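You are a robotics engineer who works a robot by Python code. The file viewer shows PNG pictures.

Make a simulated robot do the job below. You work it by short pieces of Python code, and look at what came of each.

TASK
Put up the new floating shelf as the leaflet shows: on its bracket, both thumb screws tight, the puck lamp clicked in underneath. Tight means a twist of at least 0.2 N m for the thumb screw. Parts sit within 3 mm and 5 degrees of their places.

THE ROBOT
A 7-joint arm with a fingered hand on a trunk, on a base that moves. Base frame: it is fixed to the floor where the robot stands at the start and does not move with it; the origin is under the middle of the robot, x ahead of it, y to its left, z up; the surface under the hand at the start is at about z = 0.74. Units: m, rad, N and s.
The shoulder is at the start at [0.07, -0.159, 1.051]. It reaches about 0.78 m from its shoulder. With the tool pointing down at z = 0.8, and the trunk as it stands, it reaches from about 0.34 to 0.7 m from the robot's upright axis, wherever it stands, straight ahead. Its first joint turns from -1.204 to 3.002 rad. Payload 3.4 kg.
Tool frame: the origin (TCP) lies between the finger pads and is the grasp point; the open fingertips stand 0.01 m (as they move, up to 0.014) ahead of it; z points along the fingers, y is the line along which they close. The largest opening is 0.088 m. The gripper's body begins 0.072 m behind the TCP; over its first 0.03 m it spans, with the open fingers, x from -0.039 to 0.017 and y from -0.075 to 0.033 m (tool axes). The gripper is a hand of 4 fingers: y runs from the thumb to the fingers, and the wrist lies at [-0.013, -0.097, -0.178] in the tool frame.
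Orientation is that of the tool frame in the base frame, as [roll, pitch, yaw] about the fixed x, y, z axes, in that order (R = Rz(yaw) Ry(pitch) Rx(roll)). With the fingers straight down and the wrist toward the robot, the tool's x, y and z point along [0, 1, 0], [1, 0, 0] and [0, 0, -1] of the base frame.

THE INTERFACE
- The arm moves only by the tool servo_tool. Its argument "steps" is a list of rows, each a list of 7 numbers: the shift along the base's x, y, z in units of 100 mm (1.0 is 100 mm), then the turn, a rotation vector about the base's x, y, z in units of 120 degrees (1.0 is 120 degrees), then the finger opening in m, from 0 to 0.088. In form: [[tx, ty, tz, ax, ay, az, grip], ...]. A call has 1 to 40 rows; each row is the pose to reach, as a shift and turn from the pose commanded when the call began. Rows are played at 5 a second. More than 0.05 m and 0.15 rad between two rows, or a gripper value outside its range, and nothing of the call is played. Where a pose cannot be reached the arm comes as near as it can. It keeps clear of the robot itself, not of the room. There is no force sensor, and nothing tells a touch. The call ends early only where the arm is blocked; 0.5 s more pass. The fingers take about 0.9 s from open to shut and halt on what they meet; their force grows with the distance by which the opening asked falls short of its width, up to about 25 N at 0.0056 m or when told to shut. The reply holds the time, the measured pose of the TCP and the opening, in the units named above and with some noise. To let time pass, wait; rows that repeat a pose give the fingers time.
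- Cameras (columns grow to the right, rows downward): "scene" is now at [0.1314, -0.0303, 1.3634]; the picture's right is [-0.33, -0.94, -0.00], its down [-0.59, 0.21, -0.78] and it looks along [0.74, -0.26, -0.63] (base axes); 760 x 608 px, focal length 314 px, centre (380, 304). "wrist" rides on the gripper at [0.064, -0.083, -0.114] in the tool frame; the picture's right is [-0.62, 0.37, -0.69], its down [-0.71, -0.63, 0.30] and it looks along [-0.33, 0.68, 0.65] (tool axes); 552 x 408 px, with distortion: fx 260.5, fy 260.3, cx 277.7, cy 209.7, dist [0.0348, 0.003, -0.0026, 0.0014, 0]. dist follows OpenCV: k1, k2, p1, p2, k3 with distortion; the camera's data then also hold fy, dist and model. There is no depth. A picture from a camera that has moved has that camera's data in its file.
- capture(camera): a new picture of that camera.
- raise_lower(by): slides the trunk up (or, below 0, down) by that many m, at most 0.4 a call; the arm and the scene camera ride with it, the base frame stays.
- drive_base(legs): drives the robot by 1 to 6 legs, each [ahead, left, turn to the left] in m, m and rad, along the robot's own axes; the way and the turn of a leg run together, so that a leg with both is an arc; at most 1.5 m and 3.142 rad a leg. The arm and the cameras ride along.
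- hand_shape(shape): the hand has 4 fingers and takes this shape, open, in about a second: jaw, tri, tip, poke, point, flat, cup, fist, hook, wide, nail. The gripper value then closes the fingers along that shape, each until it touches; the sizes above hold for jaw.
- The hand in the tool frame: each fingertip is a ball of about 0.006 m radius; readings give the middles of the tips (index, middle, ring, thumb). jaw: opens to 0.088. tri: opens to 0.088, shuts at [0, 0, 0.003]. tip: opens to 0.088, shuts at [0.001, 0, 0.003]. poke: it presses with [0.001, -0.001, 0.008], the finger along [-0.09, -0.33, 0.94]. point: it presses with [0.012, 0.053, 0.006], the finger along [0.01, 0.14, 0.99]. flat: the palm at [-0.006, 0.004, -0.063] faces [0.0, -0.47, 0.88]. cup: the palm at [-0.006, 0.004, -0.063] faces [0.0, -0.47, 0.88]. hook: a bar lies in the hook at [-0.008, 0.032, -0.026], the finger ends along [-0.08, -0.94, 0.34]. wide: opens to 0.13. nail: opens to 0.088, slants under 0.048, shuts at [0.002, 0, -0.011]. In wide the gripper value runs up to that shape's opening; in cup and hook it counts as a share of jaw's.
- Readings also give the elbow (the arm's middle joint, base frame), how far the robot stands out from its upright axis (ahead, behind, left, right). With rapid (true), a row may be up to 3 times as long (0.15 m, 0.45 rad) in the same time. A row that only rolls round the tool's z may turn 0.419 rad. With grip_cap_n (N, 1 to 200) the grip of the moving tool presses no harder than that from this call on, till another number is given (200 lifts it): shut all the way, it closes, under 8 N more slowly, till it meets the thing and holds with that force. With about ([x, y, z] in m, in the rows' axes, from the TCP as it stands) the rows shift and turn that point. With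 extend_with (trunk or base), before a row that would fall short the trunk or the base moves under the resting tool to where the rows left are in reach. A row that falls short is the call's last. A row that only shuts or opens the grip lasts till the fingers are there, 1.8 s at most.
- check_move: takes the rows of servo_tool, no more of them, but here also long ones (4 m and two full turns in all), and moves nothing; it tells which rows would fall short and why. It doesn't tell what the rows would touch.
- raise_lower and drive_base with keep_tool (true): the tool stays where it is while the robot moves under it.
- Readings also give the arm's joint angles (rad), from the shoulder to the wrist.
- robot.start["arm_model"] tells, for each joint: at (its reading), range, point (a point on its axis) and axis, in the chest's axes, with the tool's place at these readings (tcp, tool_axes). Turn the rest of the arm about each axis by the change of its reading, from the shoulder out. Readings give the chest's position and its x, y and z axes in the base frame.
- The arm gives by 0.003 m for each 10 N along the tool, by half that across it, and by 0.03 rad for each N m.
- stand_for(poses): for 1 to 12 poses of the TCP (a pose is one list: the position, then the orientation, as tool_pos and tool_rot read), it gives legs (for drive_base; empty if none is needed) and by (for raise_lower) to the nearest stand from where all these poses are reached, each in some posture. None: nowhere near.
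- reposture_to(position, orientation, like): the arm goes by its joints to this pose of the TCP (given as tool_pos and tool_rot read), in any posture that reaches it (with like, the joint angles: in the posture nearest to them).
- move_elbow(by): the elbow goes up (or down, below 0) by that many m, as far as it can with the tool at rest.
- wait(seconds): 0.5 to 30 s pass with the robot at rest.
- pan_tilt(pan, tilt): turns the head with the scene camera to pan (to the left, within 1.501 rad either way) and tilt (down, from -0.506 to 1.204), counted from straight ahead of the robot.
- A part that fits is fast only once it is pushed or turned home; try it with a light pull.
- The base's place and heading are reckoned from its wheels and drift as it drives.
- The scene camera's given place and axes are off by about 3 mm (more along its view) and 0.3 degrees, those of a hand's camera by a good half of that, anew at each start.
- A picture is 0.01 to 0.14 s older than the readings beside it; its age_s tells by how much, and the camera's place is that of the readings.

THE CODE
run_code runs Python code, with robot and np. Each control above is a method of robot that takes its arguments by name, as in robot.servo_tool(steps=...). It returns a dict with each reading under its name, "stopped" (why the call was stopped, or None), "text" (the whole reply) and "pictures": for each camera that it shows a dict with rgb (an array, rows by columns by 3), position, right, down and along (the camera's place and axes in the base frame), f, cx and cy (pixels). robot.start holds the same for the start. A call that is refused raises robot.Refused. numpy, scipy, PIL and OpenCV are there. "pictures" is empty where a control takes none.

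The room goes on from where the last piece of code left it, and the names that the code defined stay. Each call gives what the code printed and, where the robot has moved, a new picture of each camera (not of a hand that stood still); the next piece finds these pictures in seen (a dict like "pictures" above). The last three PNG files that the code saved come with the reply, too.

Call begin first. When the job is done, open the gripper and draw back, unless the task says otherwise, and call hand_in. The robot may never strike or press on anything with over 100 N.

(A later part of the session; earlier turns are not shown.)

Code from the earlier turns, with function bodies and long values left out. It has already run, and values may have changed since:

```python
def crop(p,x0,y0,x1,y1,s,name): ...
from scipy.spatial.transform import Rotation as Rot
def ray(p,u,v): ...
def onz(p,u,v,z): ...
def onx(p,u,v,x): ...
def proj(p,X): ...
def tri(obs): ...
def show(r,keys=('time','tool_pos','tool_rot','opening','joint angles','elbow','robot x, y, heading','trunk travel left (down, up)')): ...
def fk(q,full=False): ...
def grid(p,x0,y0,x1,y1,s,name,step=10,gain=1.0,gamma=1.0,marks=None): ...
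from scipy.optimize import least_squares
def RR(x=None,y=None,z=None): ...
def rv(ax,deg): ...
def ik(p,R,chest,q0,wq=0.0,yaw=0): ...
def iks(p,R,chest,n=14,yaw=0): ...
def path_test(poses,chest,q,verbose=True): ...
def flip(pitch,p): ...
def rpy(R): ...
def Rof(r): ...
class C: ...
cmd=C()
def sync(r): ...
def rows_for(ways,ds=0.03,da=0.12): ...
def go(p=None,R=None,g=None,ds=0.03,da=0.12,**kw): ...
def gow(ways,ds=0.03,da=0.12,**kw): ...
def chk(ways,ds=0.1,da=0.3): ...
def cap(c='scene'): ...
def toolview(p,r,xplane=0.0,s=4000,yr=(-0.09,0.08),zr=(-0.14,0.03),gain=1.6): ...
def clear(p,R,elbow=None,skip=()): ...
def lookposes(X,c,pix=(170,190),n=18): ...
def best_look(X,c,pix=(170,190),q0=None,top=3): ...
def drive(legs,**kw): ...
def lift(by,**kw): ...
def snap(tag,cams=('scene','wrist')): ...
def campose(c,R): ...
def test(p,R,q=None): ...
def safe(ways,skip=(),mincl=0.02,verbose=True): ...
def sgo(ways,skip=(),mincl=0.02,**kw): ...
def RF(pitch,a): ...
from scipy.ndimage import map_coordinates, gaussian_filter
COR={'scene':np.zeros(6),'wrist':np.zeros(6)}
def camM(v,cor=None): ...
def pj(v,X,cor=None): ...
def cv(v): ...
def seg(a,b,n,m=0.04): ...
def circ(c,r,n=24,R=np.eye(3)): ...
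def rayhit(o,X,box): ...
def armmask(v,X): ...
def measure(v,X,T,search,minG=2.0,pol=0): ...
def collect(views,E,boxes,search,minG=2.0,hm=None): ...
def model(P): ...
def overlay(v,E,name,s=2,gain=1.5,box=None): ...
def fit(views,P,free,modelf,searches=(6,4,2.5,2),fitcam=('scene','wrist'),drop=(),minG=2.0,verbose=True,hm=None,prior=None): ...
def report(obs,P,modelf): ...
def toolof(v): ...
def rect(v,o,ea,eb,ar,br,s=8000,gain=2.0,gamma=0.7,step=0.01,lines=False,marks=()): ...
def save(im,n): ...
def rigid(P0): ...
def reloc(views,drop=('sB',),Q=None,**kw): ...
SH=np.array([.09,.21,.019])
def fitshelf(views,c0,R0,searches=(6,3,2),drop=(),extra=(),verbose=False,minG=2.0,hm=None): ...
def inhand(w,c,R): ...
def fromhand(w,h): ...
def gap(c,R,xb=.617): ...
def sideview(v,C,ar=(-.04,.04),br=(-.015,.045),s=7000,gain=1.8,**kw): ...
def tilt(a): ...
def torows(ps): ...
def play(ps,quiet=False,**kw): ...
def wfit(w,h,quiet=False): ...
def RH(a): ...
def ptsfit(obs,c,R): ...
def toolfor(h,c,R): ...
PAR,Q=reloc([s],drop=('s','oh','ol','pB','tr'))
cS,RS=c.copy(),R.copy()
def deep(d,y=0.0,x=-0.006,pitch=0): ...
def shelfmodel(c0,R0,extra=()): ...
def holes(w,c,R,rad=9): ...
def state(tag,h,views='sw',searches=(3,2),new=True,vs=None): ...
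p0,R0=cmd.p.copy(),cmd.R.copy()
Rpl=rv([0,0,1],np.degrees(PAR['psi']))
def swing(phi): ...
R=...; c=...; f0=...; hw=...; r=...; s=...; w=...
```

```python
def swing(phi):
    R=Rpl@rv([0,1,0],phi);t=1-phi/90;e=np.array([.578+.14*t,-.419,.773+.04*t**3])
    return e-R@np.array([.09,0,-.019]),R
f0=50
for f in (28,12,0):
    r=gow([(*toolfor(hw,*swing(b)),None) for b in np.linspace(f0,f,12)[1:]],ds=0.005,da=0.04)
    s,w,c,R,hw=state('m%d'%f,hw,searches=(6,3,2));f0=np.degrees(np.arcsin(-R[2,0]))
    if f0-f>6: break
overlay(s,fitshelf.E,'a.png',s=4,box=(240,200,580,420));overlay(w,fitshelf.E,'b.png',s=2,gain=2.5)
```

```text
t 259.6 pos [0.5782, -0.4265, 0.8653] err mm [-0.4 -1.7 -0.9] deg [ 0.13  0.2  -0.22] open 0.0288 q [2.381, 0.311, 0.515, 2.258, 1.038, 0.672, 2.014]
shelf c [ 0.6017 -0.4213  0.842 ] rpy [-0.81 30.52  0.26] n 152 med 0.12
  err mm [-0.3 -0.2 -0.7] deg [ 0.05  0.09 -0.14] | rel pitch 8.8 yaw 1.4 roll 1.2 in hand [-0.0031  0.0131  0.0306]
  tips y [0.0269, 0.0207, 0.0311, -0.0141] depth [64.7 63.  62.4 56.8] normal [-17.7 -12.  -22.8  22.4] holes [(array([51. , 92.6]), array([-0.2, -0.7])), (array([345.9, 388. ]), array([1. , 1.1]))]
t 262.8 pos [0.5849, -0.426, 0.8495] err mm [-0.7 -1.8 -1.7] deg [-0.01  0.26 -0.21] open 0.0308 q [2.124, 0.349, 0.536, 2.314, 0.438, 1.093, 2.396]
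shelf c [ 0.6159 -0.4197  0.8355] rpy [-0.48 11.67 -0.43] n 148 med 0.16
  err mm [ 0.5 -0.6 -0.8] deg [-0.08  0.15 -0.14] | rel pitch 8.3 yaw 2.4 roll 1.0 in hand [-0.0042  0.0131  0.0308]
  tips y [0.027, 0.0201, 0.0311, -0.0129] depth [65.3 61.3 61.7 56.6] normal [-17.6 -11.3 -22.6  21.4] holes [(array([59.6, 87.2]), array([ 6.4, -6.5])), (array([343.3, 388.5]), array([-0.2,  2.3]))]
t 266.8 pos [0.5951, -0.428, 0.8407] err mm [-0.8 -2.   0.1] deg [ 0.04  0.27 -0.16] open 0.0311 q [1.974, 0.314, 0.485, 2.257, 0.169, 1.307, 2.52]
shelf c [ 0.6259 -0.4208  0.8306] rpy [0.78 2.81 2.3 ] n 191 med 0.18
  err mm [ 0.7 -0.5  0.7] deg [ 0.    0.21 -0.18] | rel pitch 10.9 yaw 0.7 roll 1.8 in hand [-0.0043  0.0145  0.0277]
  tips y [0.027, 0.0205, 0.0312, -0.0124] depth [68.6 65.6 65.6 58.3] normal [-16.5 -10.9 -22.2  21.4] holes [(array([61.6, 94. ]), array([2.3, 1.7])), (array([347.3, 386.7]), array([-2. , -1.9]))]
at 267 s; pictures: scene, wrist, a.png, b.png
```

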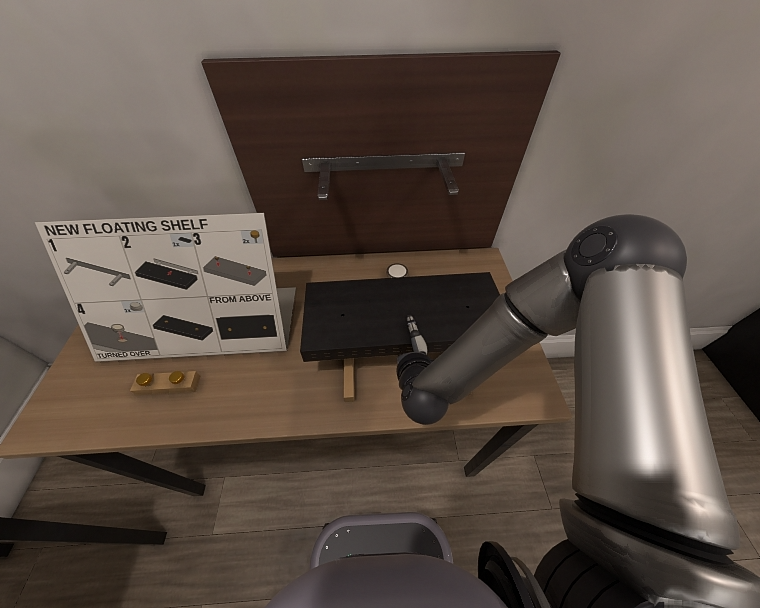

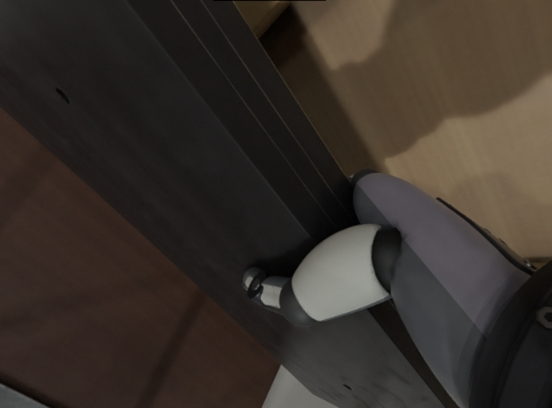

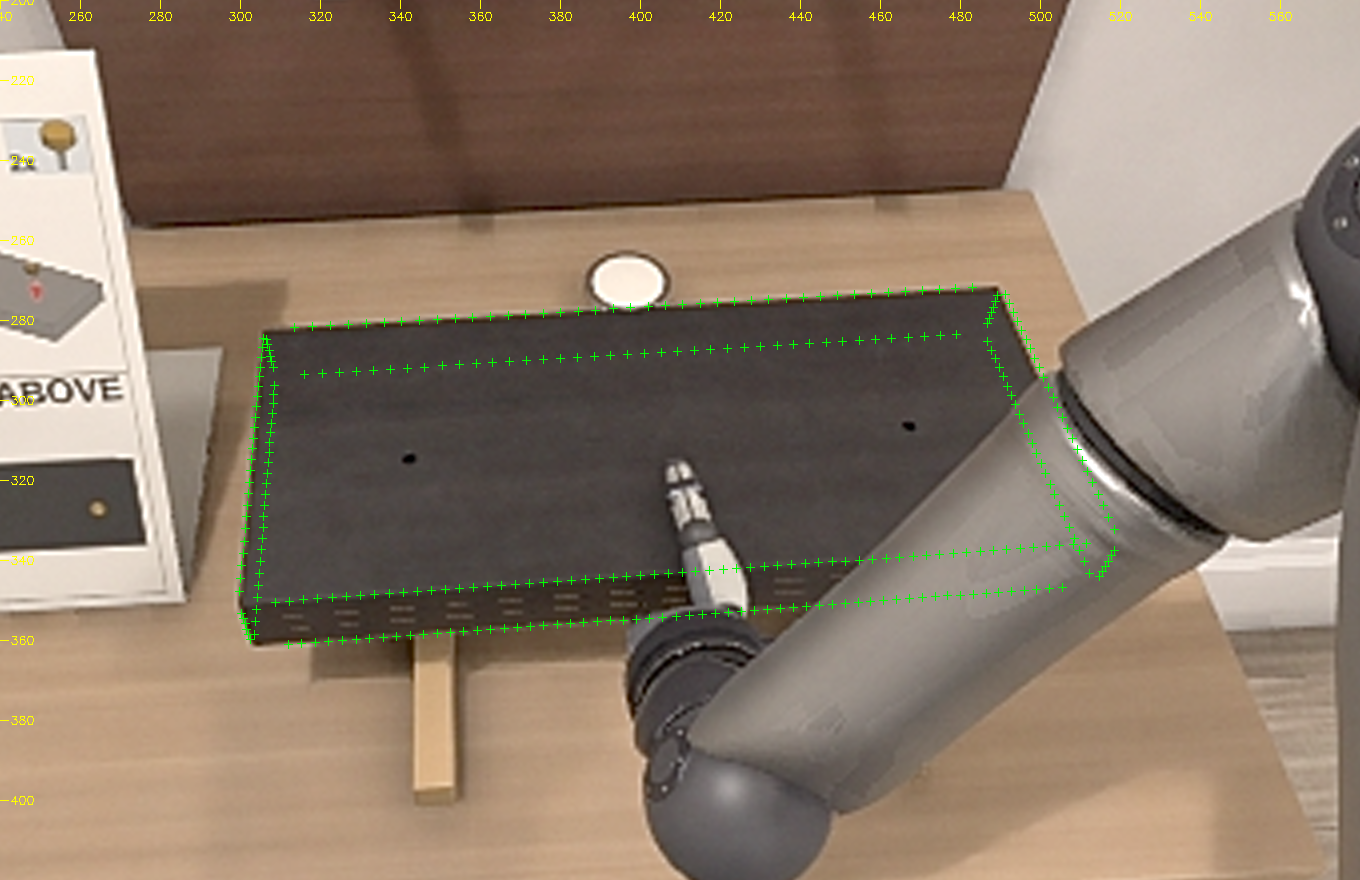

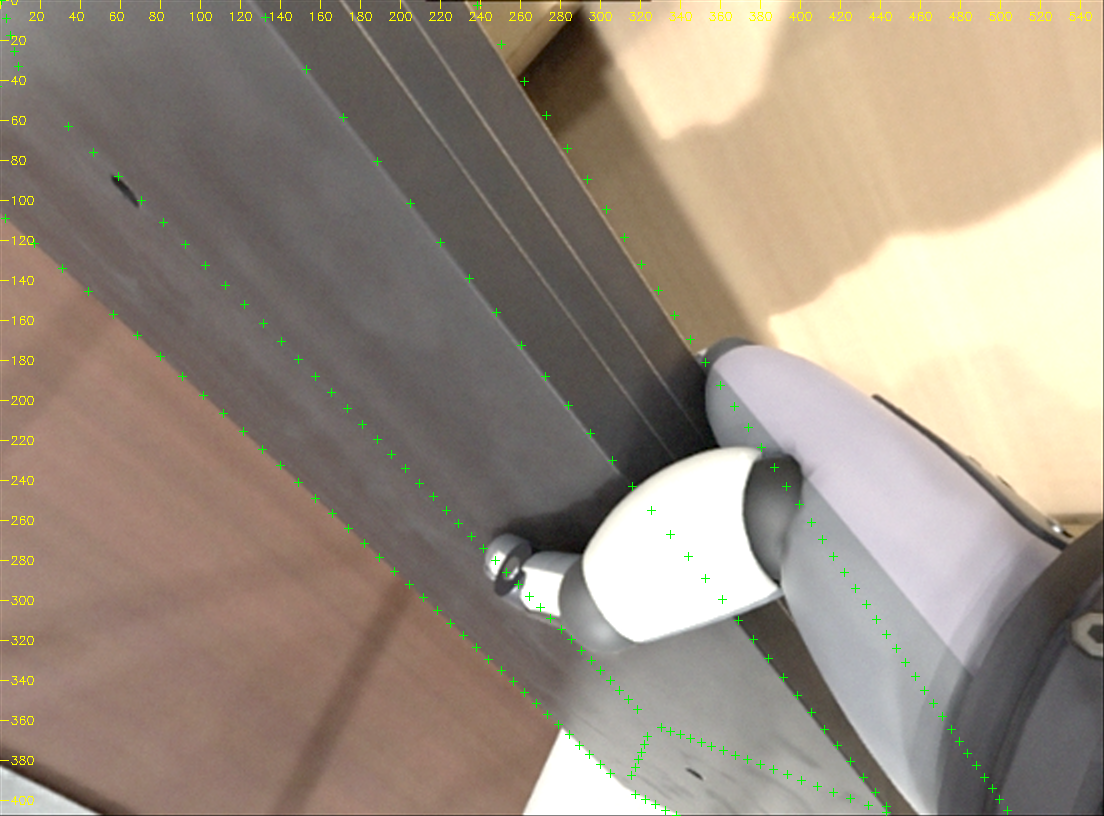

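```python
def blob(v,X,rad):
    u,vv=pj(v,X)[0];H,Wd=v['rgb'].shape[:2]
    if not(rad+1<u<Wd-rad-2 and rad+1<vv<H-rad-2): return None
    g=gaussian_filter(v['rgb'].astype(float).mean(2),.6)
    for it in range(2):
        u0,v0=int(round(u)),int(round(vv));a=g[v0-rad:v0+rad+1,u0-rad:u0+rad+1]
        if a.shape!=(2*rad+1,2*rad+1): return None
        bg=np.median(a);d=np.maximum(bg-a-0.3*(bg-a.min()),0);yy,xx=np.mgrid[-rad:rad+1,-rad:rad+1]
        u,vv=u0+(d*xx).sum()/d.sum(),v0+(d*yy).sum()/d.sum()
    return np.array([u,vv]),bg-a.min()
ways=[(*toolfor(hw,[.62,-.415,.90],Rpl),None),(*toolfor(hw,[.62,-.405,1.0103],Rpl),None)]
r=sgo(ways,skip=('shelf',),mincl=0.0,ds=0.005,da=0.02)
robot.pan_tilt(pan=-0.05,tilt=0.65)
s,w,c,R,hw=state('n0',hw,searches=(4,2))
overlay(s,fitshelf.E,'a.png',s=4,box=(240,200,580,420));overlay(w,fitshelf.E,'b.png',s=2,gain=2.5)
```

```text
safe? True (0.06, 'table') margin 0.07 e 0.000 [2.06 0.75 1.13 2.45 0.6  1.44 1.84] 
t 275.2 pos [0.5904, -0.4116, 1.0177] err mm [ 0.3 -1.8 -1.8] deg [-0.01  0.23  0.22] open 0.0317 q [2.531, 0.45, 0.702, 2.445, 0.686, 1.14, 2.218]
shelf c [ 0.6273 -0.4047  1.0101] rpy [ 0.53 -1.16  1.04] n 95 med 0.58
  err mm [ 1.1 -0.2 -0.2] deg [-0.01  0.24  0.18] | rel pitch 9.5 yaw 0.6 roll 2.3 in hand [-0.0046  0.0156  0.034 ]
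  tips y [0.0277, 0.0228, 0.0326, -0.0103] depth [61.8 60.2 59.7 52.8] normal [-16.6 -12.4 -23.   20.3] holes [(array([62.6, 99.6]), array([0. , 1.5])), (array([345.1, 382.5]), array([ 2.2, -5.1]))]
at 277 s; pictures: scene, wrist, a.png, b.png
```

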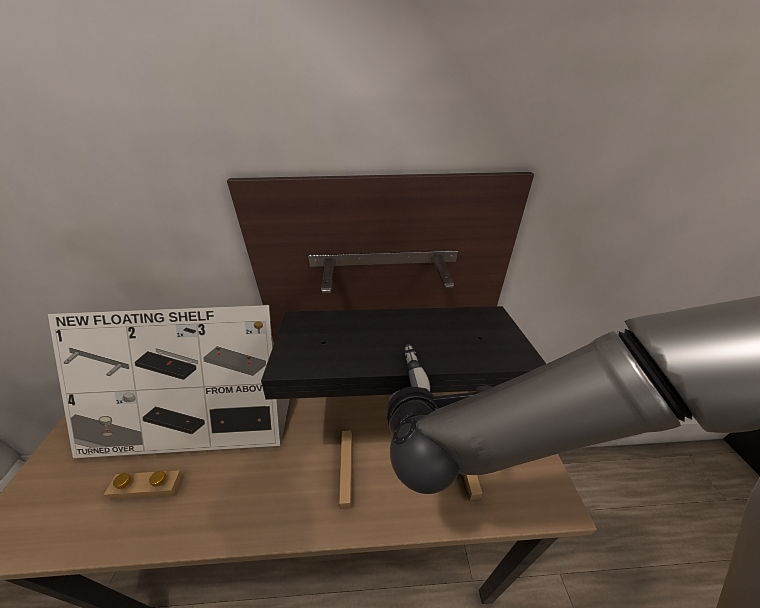

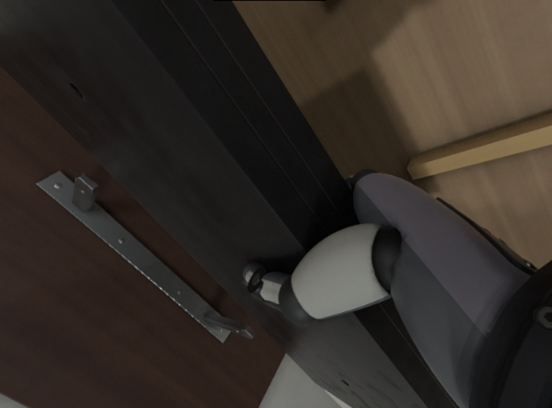

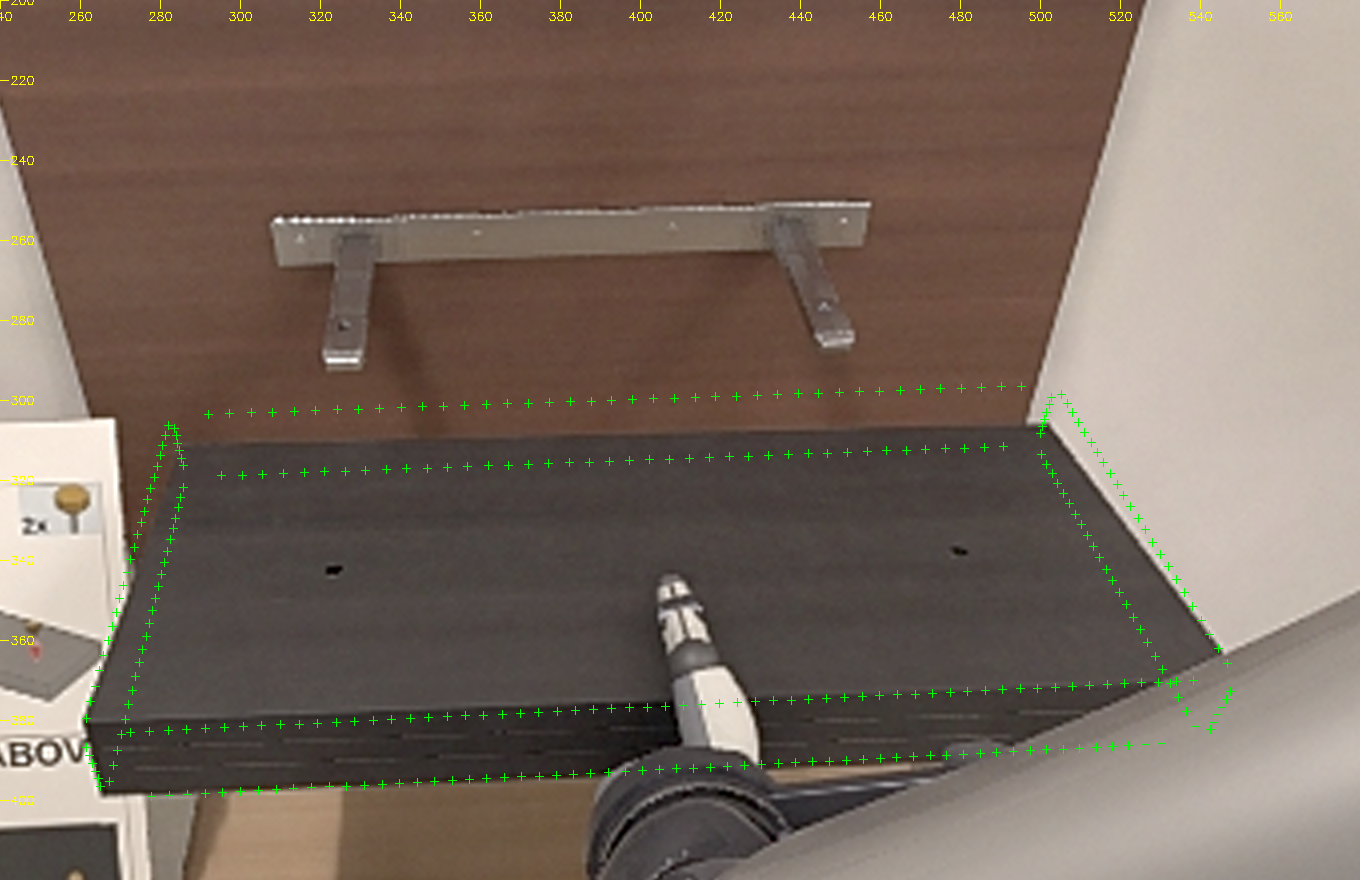

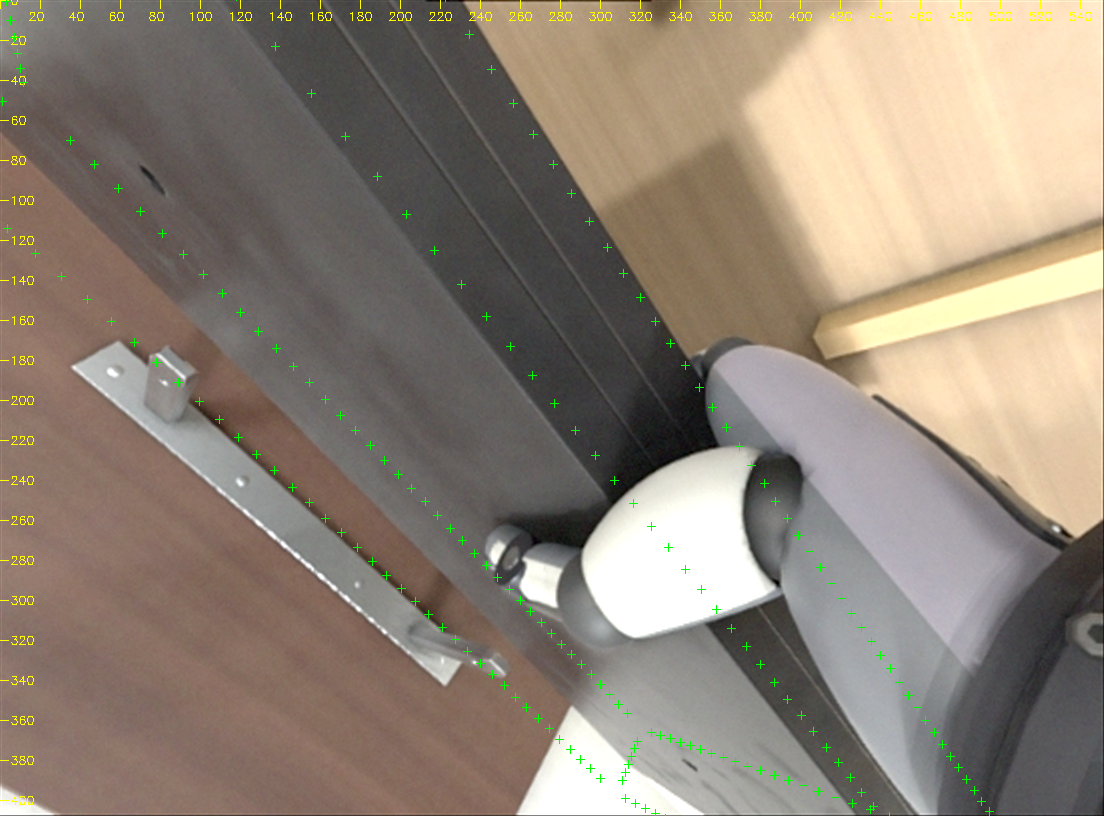

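```python
def brk(P):
    """bracket frame: origin on the panel, at the plate's middle"""
    R=rv([0,0,1],np.degrees(P['psi']));return np.array([P['px'],P['py'],(P['bz0']+P['bz1'])/2]),R
def static_edges(P):
    E,B=model(P);E={k:E[k] for k in('pL','pR','pB','bT','bB','bL','bR','tfront','tright')};o,R=brk(P)
    return E,B[1:]
def viewcorr(v,P,boxes,verbose=False,hm=None):
    """small pose correction of one picture, from the fixed things in it"""
    E,B=static_edges(P);v.pop('dcor',None);x=np.zeros(6);base=COR[v['cam']].copy();key='tmp%d'%v['id']
    u=dict(v);cam=v['cam'];sig=np.array([.001]*3+[.003]*3)
    for sr in (3,2):
        COR[cam]=base+x;obs=collect([v],E,B+list(boxes),sr,2.0,hm);COR[cam]=base
        if not obs: break
        X=np.vstack([E[o[1]][o[2]] for o in obs]);m=np.vstack([o[3] for o in obs]);n=np.vstack([o[4] for o in obs])
        g=lambda x:np.r_[((pj(v,X,{cam:base+x})-m)*n).sum(1),0.6*x/sig]
        so=least_squares(g,x,loss='cauchy',f_scale=.5,x_scale=1e-3);x=so.x
    if verbose and obs: print('  corr',cam,len(X),'med %.2f'%np.median(abs(so.fun)),(v['_R']@x[:3]*1000).round(1),np.degrees(v['_R']@x[3:]).round(2))
    R=v['_R'];u['position']=np.array(v['position'])+R@x[:3];R2=R@Rot.from_rotvec(x[3:]).as_matrix();u['_R']=R2;u['right'],u['down'],u['along']=R2.T
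    return u
def jointfit(vs,c,R,searches=(3,2),hw_=3.0,extra=()):
    for sr in searches:
        m=shelfmodel(c,R,extra);E,B=m(dict(x=0,y=0,z=0,a=0,b=0,c=0));obs=collect(vs,E,B,sr,1.2)
        L=[(v,(np.vstack([E[o[1]][o[2]] for o in obs if o[0] is v])-c)@R,np.vstack([o[3] for o in obs if o[0] is v]),np.vstack([o[4] for o in obs if o[0] is v])) for v in vs if any(o[0] is v for o in obs)]
        H=[]
        for v in vs:
            for y in(-.13,.13):
                X=np.array([-.01,y,.019])
                if v['cam']=='scene' and armmask(v,(c+R@X)[None])[0]: continue
                b=blob(v,c+R@X,9 if v['cam']=='wrist' else 4)
                if b and b[1]>6: H.append((v,X,b[0]))
        def f(x):
            Rr=Rot.from_rotvec(x[3:]).as_matrix()@R;cc=c+x[:3]
            return np.concatenate([((pj(v,X@Rr.T+cc)-mm)*n).sum(1) for v,X,mm,n in L]+[np.tile(pj(v,cc+Rr@X)[0]-uv,int(hw_)) for v,X,uv in H])
        so=least_squares(f,np.zeros(6),loss='cauchy',f_scale=.6,x_scale=1e-3);c=c+so.x[:3];R=Rot.from_rotvec(so.x[3:]).as_matrix()@R
    jointfit.E=shelfmodel(c,R)(dict(x=0,y=0,z=0,a=0,b=0,c=0))[0];jointfit.obs=obs
    print('  fit n',len(so.fun),'med %.2f'%np.median(abs(so.fun)),'holes',[(pj(v,c+R@X)[0]-uv).round(1).tolist() for v,X,uv in H])
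    return c,R
def rel(c,R):
    o,Rb=brk(PAR);sl=[Rb.T@(c+R@np.array([.09,y,0])-o)-[0,y,0] for y in(.13,-.13)]
    print('  slotL',(sl[0]*1000).round(1),'slotR',(sl[1]*1000).round(1),'rpy',np.degrees(Rot.from_matrix(Rb.T@R).as_euler('xyz')).round(2));return sl
def meas(h,vs=None,searches=(4,2.5,2),c0=None):
    s,w=snap('p') if vs is None else vs;c,R=fromhand(w,h) if c0 is None else c0
    bx=[(c,R,SH+.004)];s2,w2=viewcorr(s,PAR,bx,True),viewcorr(w,PAR,bx,True)
    c,R=jointfit([s2,w2],c,R,searches);rel(c,R);h=inhand(w,c,R);p,Rt=toolof(w)
    print('  err mm',((p-cmd.p)*1000).round(1),'deg',np.degrees(Rot.from_matrix(Rt@cmd.R.T).as_rotvec()).round(2),'| rel pitch %.1f yaw %.1f roll %.1f'%tuple(np.degrees([np.arctan2(h[1][1,0],h[1][2,0]),np.arcsin(h[1][0,0]),np.arcsin(h[1][0,2])])),'in hand',h[0].round(4),'tips',[t[1] for t in w['r']['fingertips']])
    meas.v=(s2,w2);return s,w,c,R,h
c,R=ptsfit([(s,[-.01,.13,.019],(323.3,342.3)),(s,[-.01,-.13,.019],(480,337.6)),(s,[.09,-.21,.019],(502,306)),(s,[-.09,.21,.019],(261.5,380)),(s,[-.09,.21,-.019],(265,398.5)),(w,[-.01,-.13,.019],(76,90)),(w,[-.01,.13,.019],(345,382.5))],c,R)
s,w,c,R,hw=meas(hw,vs=(s,w),c0=(c,R))
overlay(meas.v[0],jointfit.E,'a.png',s=4,box=(240,200,580,420));overlay(meas.v[1],jointfit.E,'b.png',s=2,gain=2.5)
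```

```text
pts res [-0.1  0.1 -0.7 -0.3 -0.8 -0.4 -1.2 -0.2 -0.   0.6 -0.1 -0.6 -0.5 -0.1]
  corr scene 111 med 0.08 [ 0.1 -0.  -0.4] [0.03 0.   0.01]
  corr wrist 45 med 0.09 [-0.2 -0.1  0.1] [ 0.01 -0.01  0.01]
  fit n 248 med 0.33 holes [[0.0, -0.1], [0.0, 0.3], [0.9, -0.1], [-0.3, -1.0]]
  slotL [-204.4  -10.   -13.7] slotR [-202.9   -9.9  -19.8] rpy [1.37 6.23 0.49]
  err mm [ 1.1 -0.2 -0.2] deg [-0.01  0.24  0.18] | rel pitch 16.9 yaw 0.2 roll 3.2 in hand [-0.0037  0.0219  0.0291] tips [0.0277, 0.0228, 0.0326, -0.0103]
at 277 s; pictures: a.png, b.png
```

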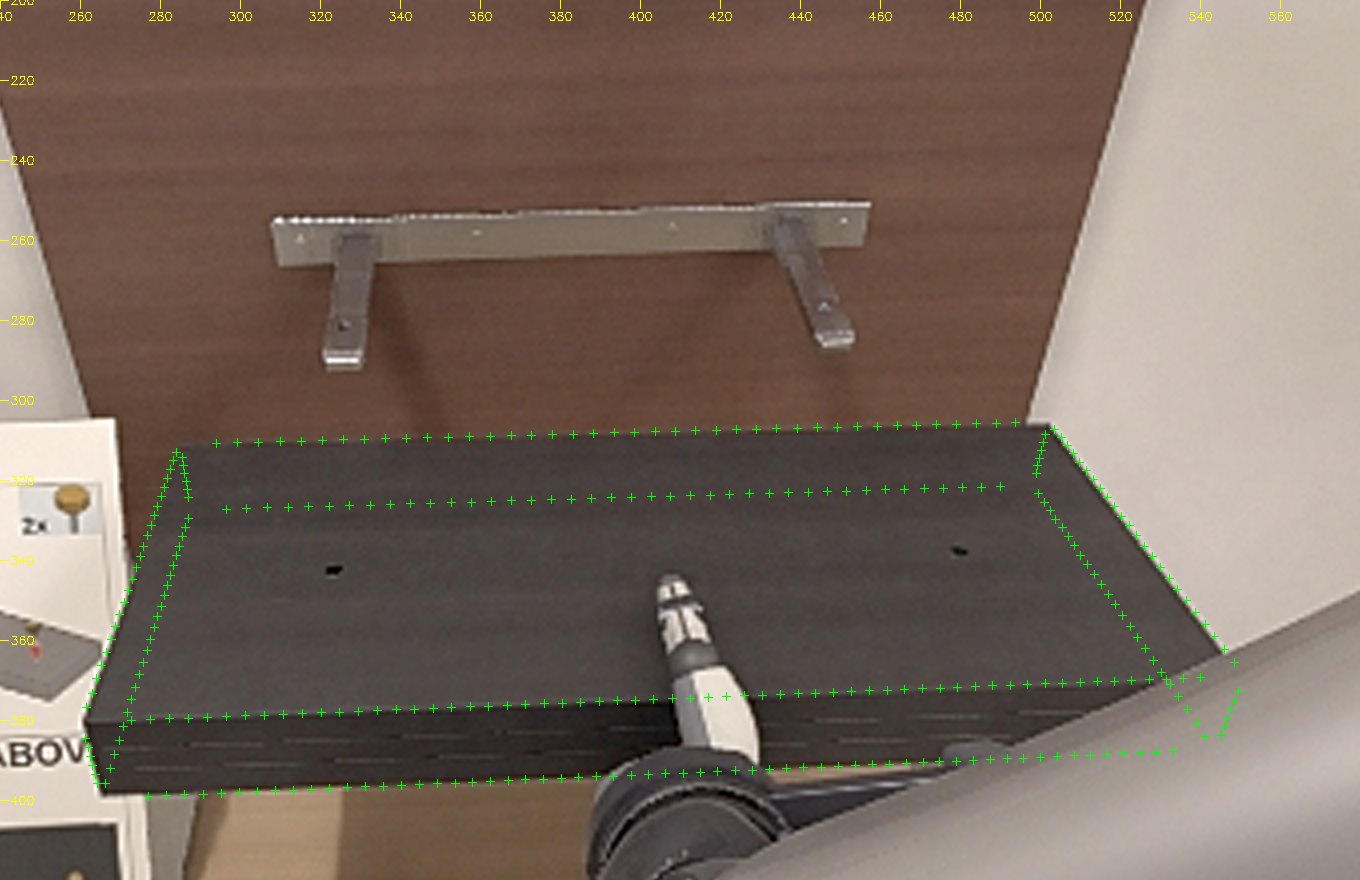

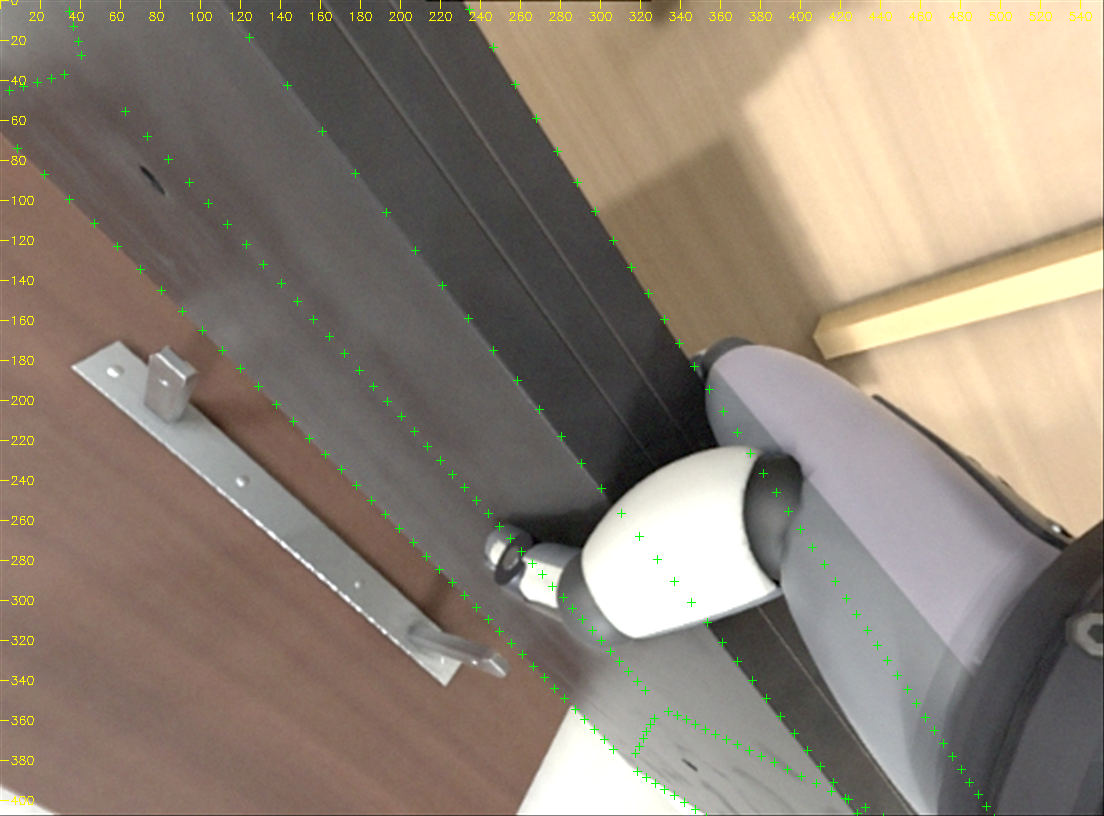

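```python
def tipinfo(w,h):
    t=(np.array(w['r']['fingertips'])-h[0])@h[1];print('  depth',((t[:,0]+.09)*1000).round(1),'lat',(t[:,1]*1000).round(1),'normal',(t[:,2]*1000).round(1))
tipinfo(w,hw)
def target(dx,dy=0,dz=0,roll=0,pitch=0,yaw=0):
    """shelf pose whose back face's middle is dx from the panel"""
    o,Rb=brk(PAR);R=Rb@Rot.from_euler('xyz',[roll,pitch,yaw],degrees=True).as_matrix()
    return o+Rb@np.array([dx,dy,dz])-R@np.array([.09,0,0]),R
r=go(*toolfor(hw,*target(-.19,-.004)),ds=0.003,da=0.012);s,w,c,R,hw=meas(hw,searches=(7,4,2.5,2));tipinfo(w,hw)
robot.wait(seconds=2);s,w,c,R,hw=meas(hw);tipinfo(w,hw)
overlay(meas.v[0],jointfit.E,'a.png',s=4,box=(240,200,580,420));overlay(meas.v[1],jointfit.E,'b.png',s=2,gain=2.5)
```

```text
depth [67.  64.9 65.8 53.3] lat [-8.6  4.6 17.8 -4.7] normal [-12.5  -8.8 -19.5  22.8]
t 279.0 pos [0.6019, -0.4053, 1.0215] err mm [-0.7 -2.8 -1.2] deg [0.35 0.26 0.2 ] open 0.0309 q [2.464, 0.386, 0.698, 2.407, 0.572, 1.243, 2.29]
  corr scene 110 med 0.09 [ 0.2 -0.  -0.4] [0.02 0.01 0.  ]
  corr wrist 27 med 0.09 [-0.3  0.3  0. ] [-0.02  0.02  0.17]
  fit n 254 med 0.32 holes [[0.1, 0.0], [-0.0, 0.2], [0.4, -0.4], [0.4, 0.2]]
  slotL [-188.8   -4.6   -3.9] slotR [-190.6   -4.5    2.9] rpy [-1.49  0.2  -0.4 ]
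  err mm [ 1.8 -1.3 -0.6] deg [0.24 0.12 0.08] | rel pitch 17.0 yaw 0.6 roll 1.4 in hand [-0.005   0.021   0.0278] tips [0.0294, 0.0228, 0.0321, -0.0113]
  depth [68.9 66.4 66.4 53.7] lat [-10.1   3.4  15.6  -4.9] normal [-15.   -9.1 -19.1  22.8]
  corr scene 110 med 0.09 [ 0.2  0.  -0.4] [0.02 0.01 0.  ]
  corr wrist 26 med 0.09 [-0.3  0.3  0. ] [-0.04  0.02  0.17]
  fit n 251 med 0.29 holes [[0.2, 0.0], [-0.1, 0.2], [0.4, -0.3], [0.3, 0.2]]
  slotL [-188.8   -4.6   -3.8] slotR [-190.8   -4.5    3.1] rpy [-1.51  0.22 -0.43]
  err mm [ 1.8 -1.3 -0.4] deg [0.26 0.11 0.08] | rel pitch 17.0 yaw 0.7 roll 1.4 in hand [-0.005   0.021   0.0277] tips [0.0294, 0.0228, 0.0321, -0.0113]
  depth [69.  66.5 66.5 53.8] lat [-10.2   3.3  15.5  -5. ] normal [-15.   -9.2 -19.2  22.8]
at 282 s; pictures: scene, wrist, a.png, b.png
```

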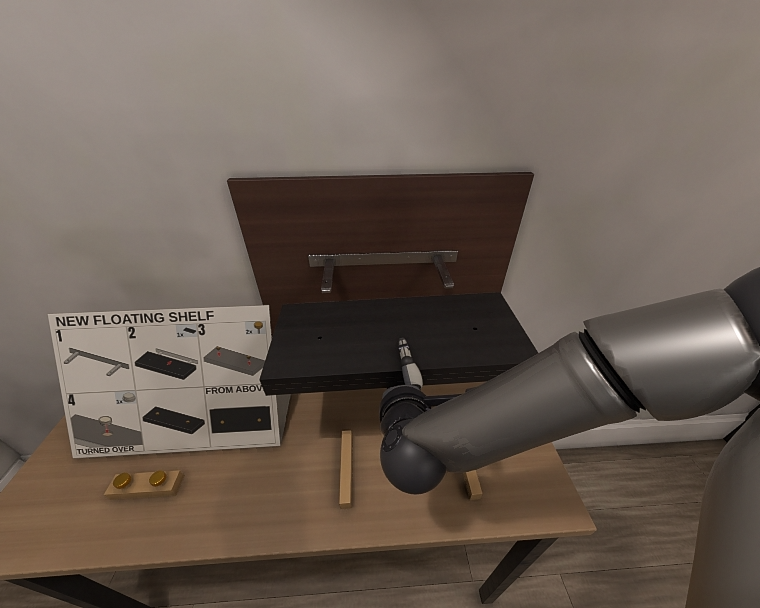

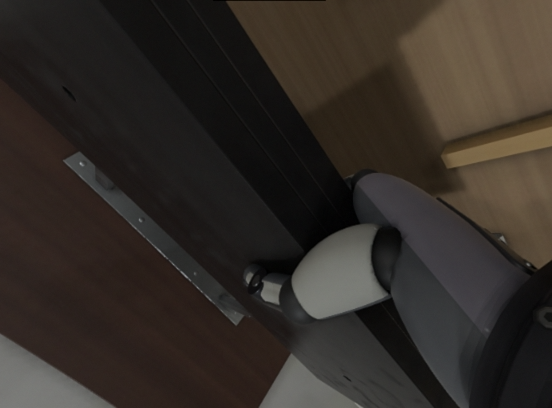

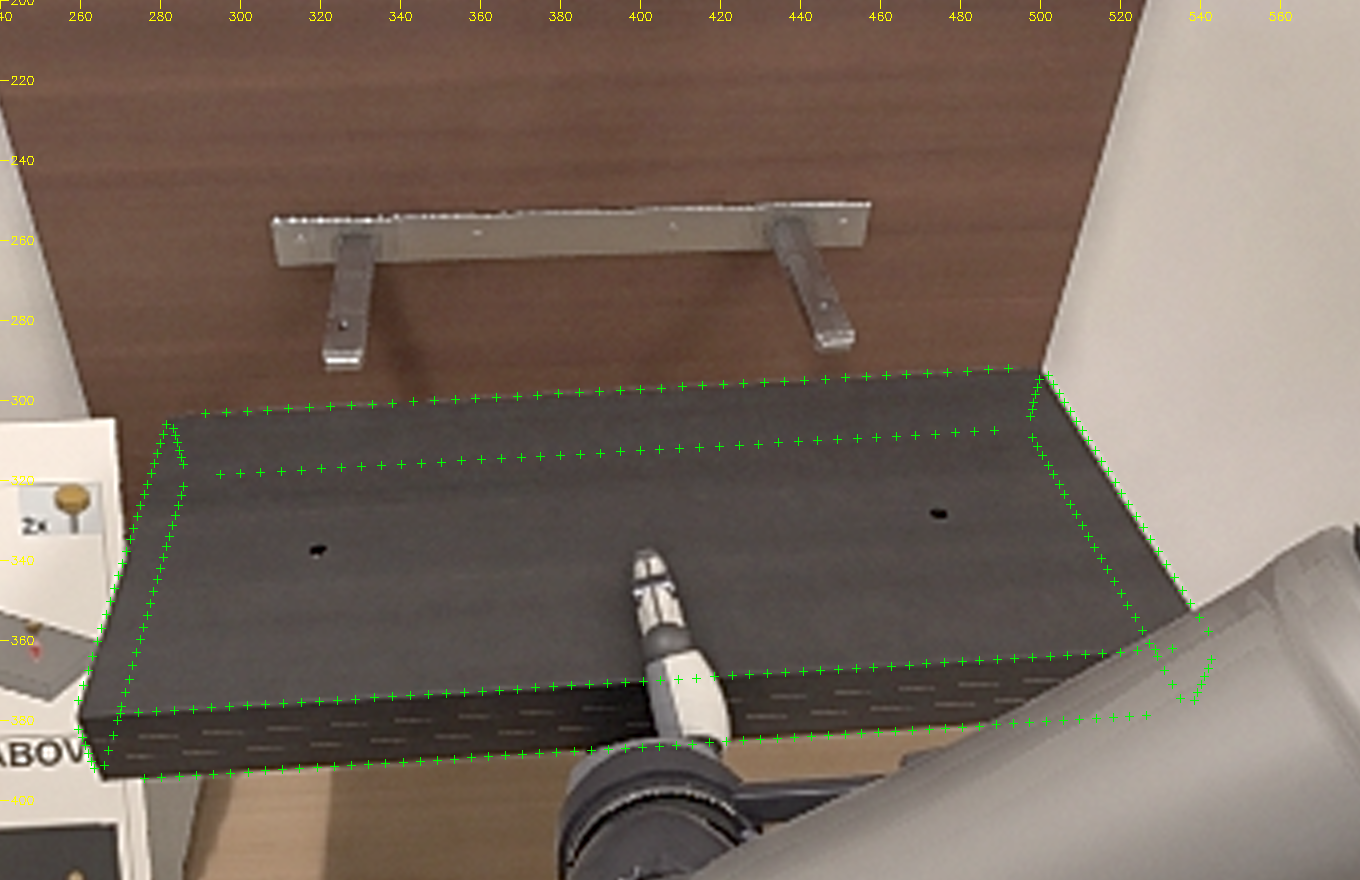

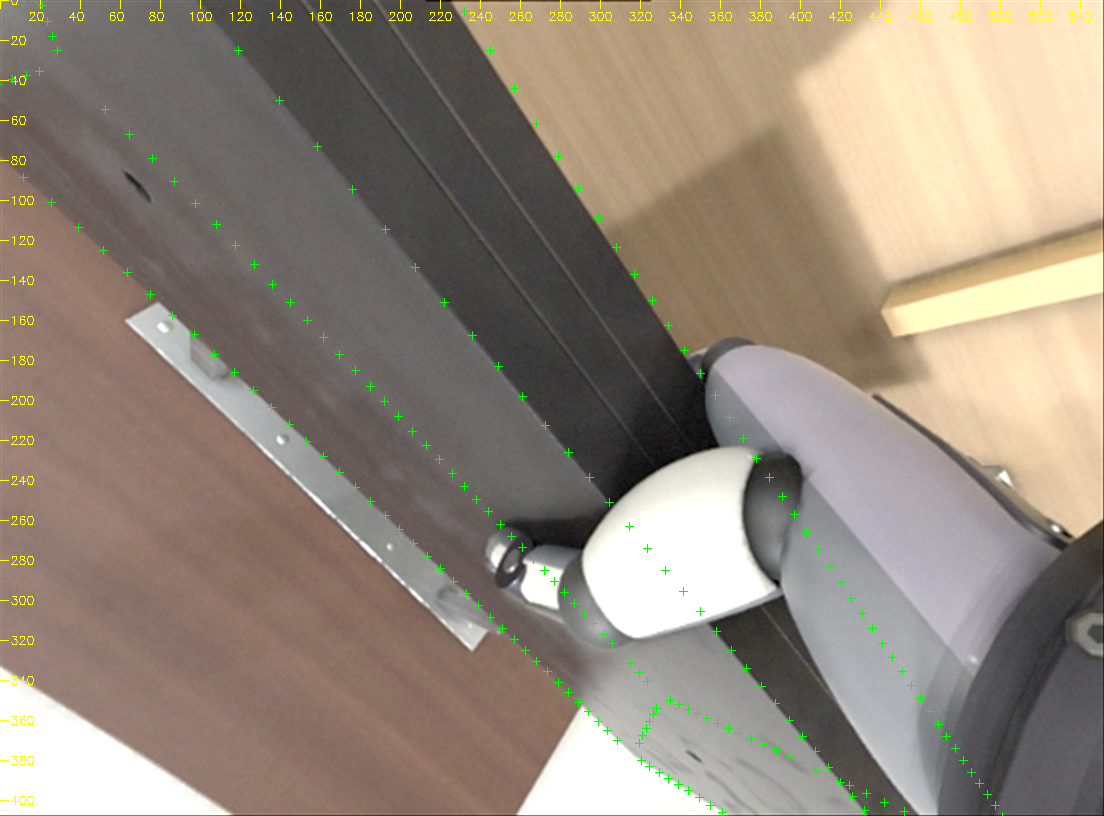

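```python
def jfit(vs,c,R,searches=(3,2,2),show=True,hw_=3):
    ES,BS=static_edges(PAR);base={k:v.copy() for k,v in COR.items()};dx=np.zeros((len(vs),6))
    def corrected():
        out=[]
        for v,x in zip(vs,dx):
            camM(v);u=dict(v);Rv_=v['_R'];u['position']=np.array(v['position'])+Rv_@x[:3];R2=Rv_@Rot.from_rotvec(x[3:]).as_matrix();u['_R']=R2;u['right'],u['down'],u['along']=R2.T;out.append(u)
        return out
    for sr in searches:
        us=corrected();E,B=shelfmodel(c,R)(dict(x=0,y=0,z=0,a=0,b=0,c=0));D=[]
        for i,u in enumerate(us):
            o1=collect([u],E,B,sr,1.2);o2=collect([u],ES,BS+[(c,R,SH+.003)],min(sr,3),2.0);H=[]
            for y in(-.13,.13):
                X=np.array([-.01,y,.019])
                if u['cam']=='scene' and armmask(u,(c+R@X)[None])[0]: continue
                b=blob(u,c+R@X,9 if u['cam']=='wrist' else 4)
                if b and b[1]>6: H.append((X,b[0]))
            st=lambda ob,EE:(np.vstack([EE[o[1]][o[2]] for o in ob]),np.vstack([o[3] for o in ob]),np.vstack([o[4] for o in ob]),sum([[o[1]]*len(o[2]) for o in ob],[])) if ob else (np.zeros((0,3)),np.zeros((0,2)),np.zeros((0,2)),[])
            a=st(o1,E);D.append(((a[0]-c)@R,a[1],a[2],a[3],st(o2,ES),H))
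        def f(x,parts=False):
            Rr=Rot.from_rotvec(x[3:6]).as_matrix()@R;cc=c+x[:3];out=[];pp=[]
            for i,(v,(X,m,n,nm,S_,H)) in enumerate(zip(vs,D)):
                d=x[6+6*i:12+6*i];cor={v['cam']:base[v['cam']]+d}
                a=((pj(v,X@Rr.T+cc,cor)-m)*n).sum(1) if len(X) else np.zeros(0);b=((pj(v,S_[0],cor)-S_[1])*S_[2]).sum(1) if len(S_[0]) else np.zeros(0);hh=[pj(v,cc+Rr@Xh,cor)[0]-uv for Xh,uv in H]
                out+=[a,b]+[np.tile(q,hw_) for q in hh]+[0.5*d/np.array([.0015]*3+[.004]*3)];pp.append((np.r_[a,b],np.array(nm+S_[3]),hh))
            return pp if parts else np.concatenate(out)
        so=least_squares(f,np.r_[np.zeros(6),dx.ravel()],loss='cauchy',f_scale=.5,x_scale=1e-3);pp=f(so.x,True)
        c=c+so.x[:3];R=Rot.from_rotvec(so.x[3:6]).as_matrix()@R;dx=so.x[6:].reshape(-1,6)
    if show:
        for v,x,(res,nm,hh) in zip(vs,dx,pp):
            print('  ',v['cam'][0],'cor',(v['_R']@x[:3]*1000).round(1),np.degrees(v['_R']@x[3:]).round(2),'med %.2f'%np.median(abs(res)),'holes',[q.round(1).tolist() for q in hh],' '.join('%s:%.1f(%d)'%(k,np.median(res[nm==k]),(nm==k).sum()) for k in dict.fromkeys(nm)) if show>1 else '')
    jfit.E=shelfmodel(c,R)(dict(x=0,y=0,z=0,a=0,b=0,c=0))[0];jfit.v=corrected();return c,R
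def meas(h,vs=None,searches=(4,2.5,2),c0=None,show=1):
    s,w=snap('p') if vs is None else vs;c,R=fromhand(w,h) if c0 is None else c0
    c,R=jfit([s,w],c,R,searches,show);meas.sl=rel(c,R);h=inhand(w,c,R);p,Rt=toolof(w)
    print('  err mm',((p-cmd.p)*1000).round(1),'deg',np.degrees(Rot.from_matrix(Rt@cmd.R.T).as_rotvec()).round(2),'| rel pitch %.1f yaw %.1f roll %.1f'%tuple(np.degrees([np.arctan2(h[1][1,0],h[1][2,0]),np.arcsin(h[1][0,0]),np.arcsin(h[1][0,2])])),'in hand',h[0].round(4),'tips',[t[1] for t in w['r']['fingertips']])
    return s,w,c,R,h
s,w,c,R,hw=meas(hw,vs=(s,w),show=2,searches=(4,3,2.5,2))
overlay(jfit.v[0],jfit.E,'a.png',s=4,box=(240,200,580,420));overlay(jfit.v[1],jfit.E,'b.png',s=2,gain=2.5)
```

```text
s cor [-0.2  0.4 -0.4] [-0.02 -0.02 -0.01] med 0.11 holes [[-0.2, 0.2], [0.1, 0.4]] sT0:-0.1(49) sB0:0.3(28) sV0:-0.1(6) sT1:0.0(23) sT2:0.2(40) sT3:-0.0(22) pL:0.1(13) pR:0.1(14) bT:-0.1(24) bB:-0.0(19) bL:-0.0(4) bR:-0.2(4) tfront:0.0(29) tright:-0.2(3)
   w cor [-0.9  1.1 -1.6] [ 0.03 -0.17  0.07] med 0.10 holes [[0.2, -0.1], [-0.4, -0.5]] sT0:-0.9(18) sB0:0.2(10) sT2:0.0(29) sT3:0.0(7) pL:-0.2(4) bT:0.0(20) bR:-0.0(2)
  slotL [-188.4   -4.3   -4.2] slotR [-189.5   -4.2    2. ] rpy [-1.38 -0.02 -0.23]
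  err mm [ 1.8 -1.3 -0.4] deg [0.26 0.11 0.08] | rel pitch 16.8 yaw 0.5 roll 1.5 in hand [-0.0051  0.0223  0.0282] tips [0.0294, 0.0228, 0.0321, -0.0113]
at 282 s; pictures: a.png, b.png
```

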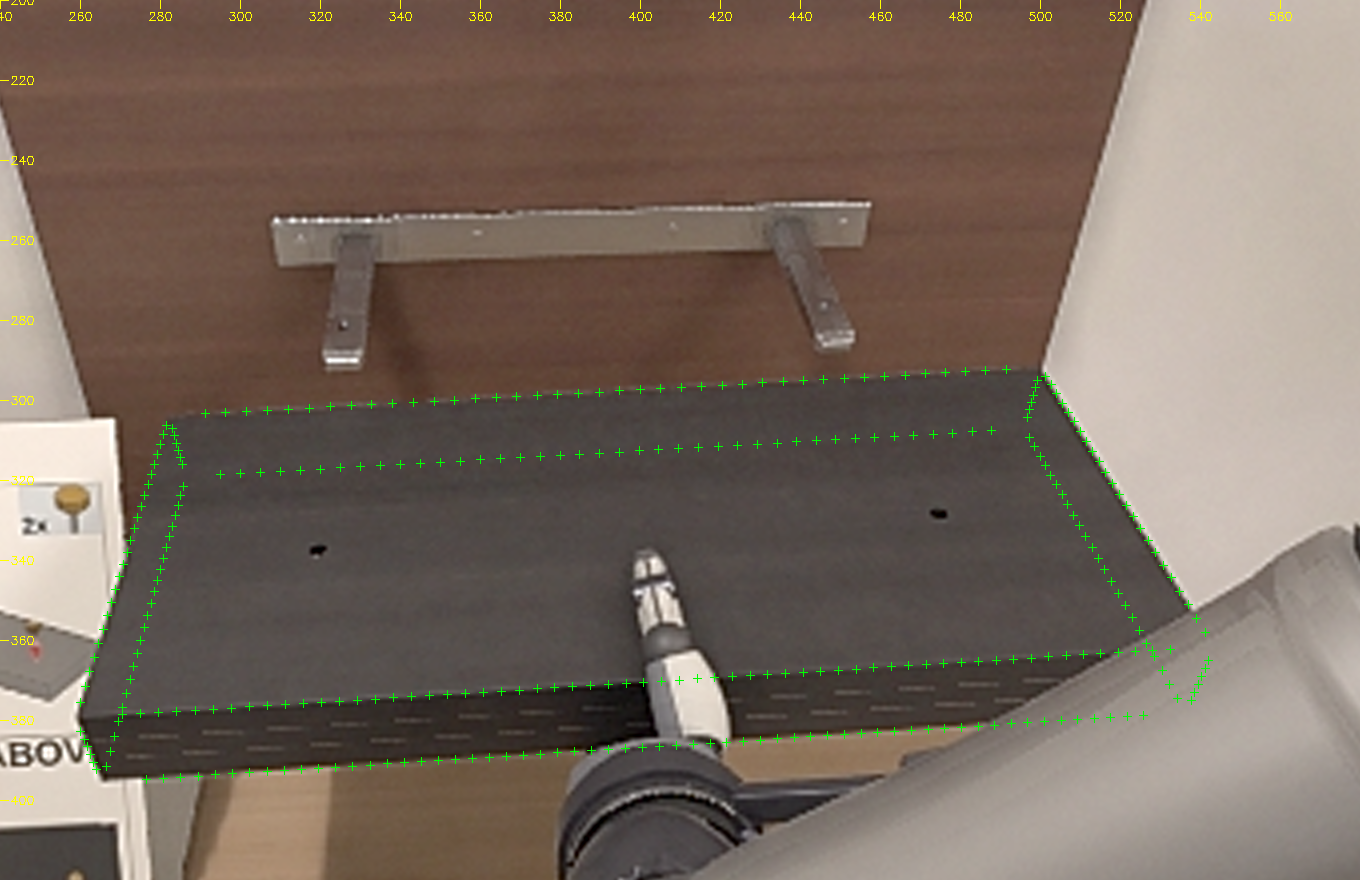

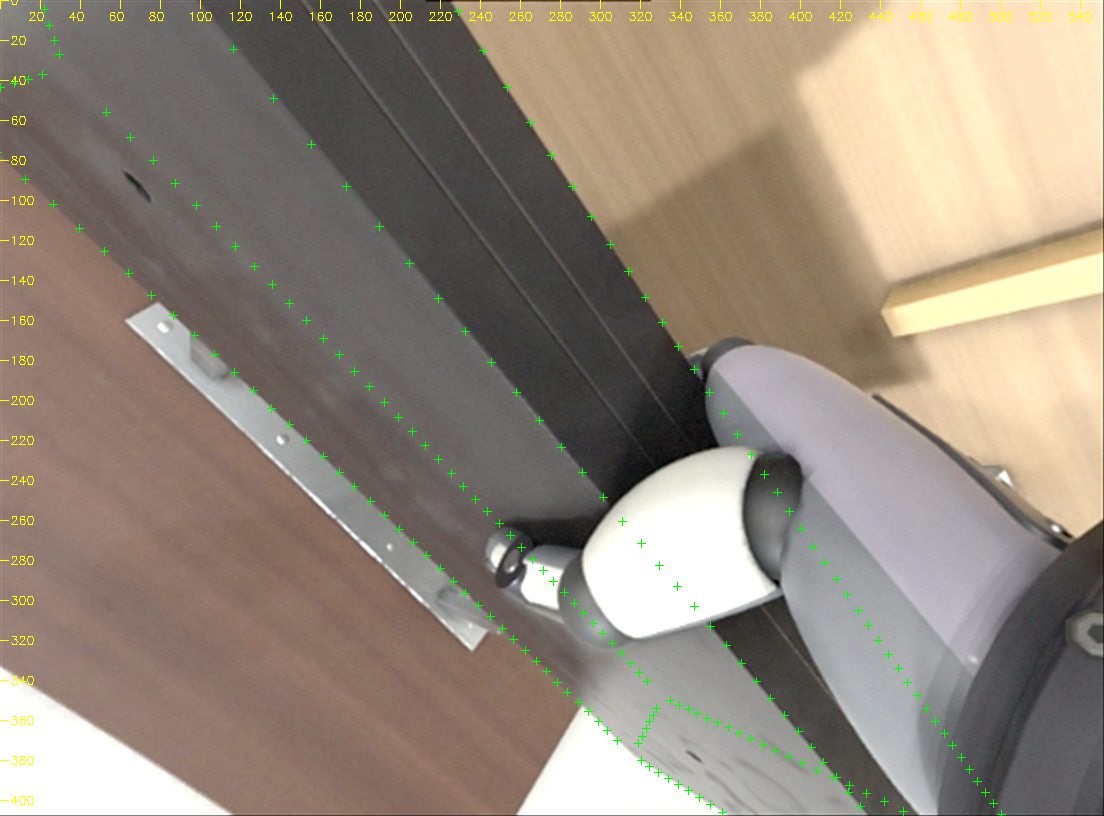

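```python
def correct(c,R,ct,Rt,ds=0.002,da=0.006):
    D=Rt@R.T
    return go(ct+D@(cmd.p-c),D@cmd.R,ds=ds,da=da,quiet=True)
correct(c,R,*target(-.143));s,w,c,R,hw=meas(hw,searches=(6,4,2.5,2))
for i in range(4):
    sl=np.array(meas.sl)
    if np.abs(sl[:,1:]).max()<0.0007 and abs(sl[0,0]-sl[1,0])<.0015: break
    correct(c,R,*target(-.140),ds=0.001,da=0.003);s,w,c,R,hw=meas(hw)
overlay(jfit.v[0],jfit.E,'a.png',s=5,box=(260,220,540,380));overlay(jfit.v[1],jfit.E,'b.png',s=2,gain=2.5)
```

```text
s cor [-0.2  0.1 -0.5] [ 0.02 -0.02 -0.  ] med 0.11 holes [[-0.2, 0.2], [0.1, 0.2]] 
   w cor [-1.4  1.4 -1.4] [ 0.05 -0.19 -0.02] med 0.12 holes [[0.3, -0.1], [-1.0, -1.1]] 
  slotL [-143.6    0.2   -1. ] slotR [-143.2    0.2    1. ] rpy [-0.45 -0.24  0.08]
  err mm [ 1.6 -1.  -1.1] deg [-0.05 -0.14 -0.14] | rel pitch 16.7 yaw 0.2 roll 1.4 in hand [-0.0051  0.0221  0.028 ] tips [0.0294, 0.0228, 0.032, -0.0113]
   s cor [-0.2  0.3 -0.7] [ 0.   -0.03 -0.01] med 0.11 holes [[-0.0, 0.2], [-0.1, 0.4]] 
   w cor [-0.4  2.4 -2.9] [ 0.12 -0.19  0.09] med 0.11 holes [[0.2, -0.0], [-0.4, -0.5]] 
  slotL [-141.3    0.7   -0.2] slotR [-139.8    0.7   -0.4] rpy [0.03 0.17 0.32]
  err mm [ 0.4 -2.9  0.2] deg [-0.15  0.04 -0.15] | rel pitch 16.7 yaw -0.1 roll 1.5 in hand [-0.0072  0.0234  0.0283] tips [0.0294, 0.0228, 0.032, -0.0108]
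at 290 s; pictures: scene, wrist, a.png, b.png
```

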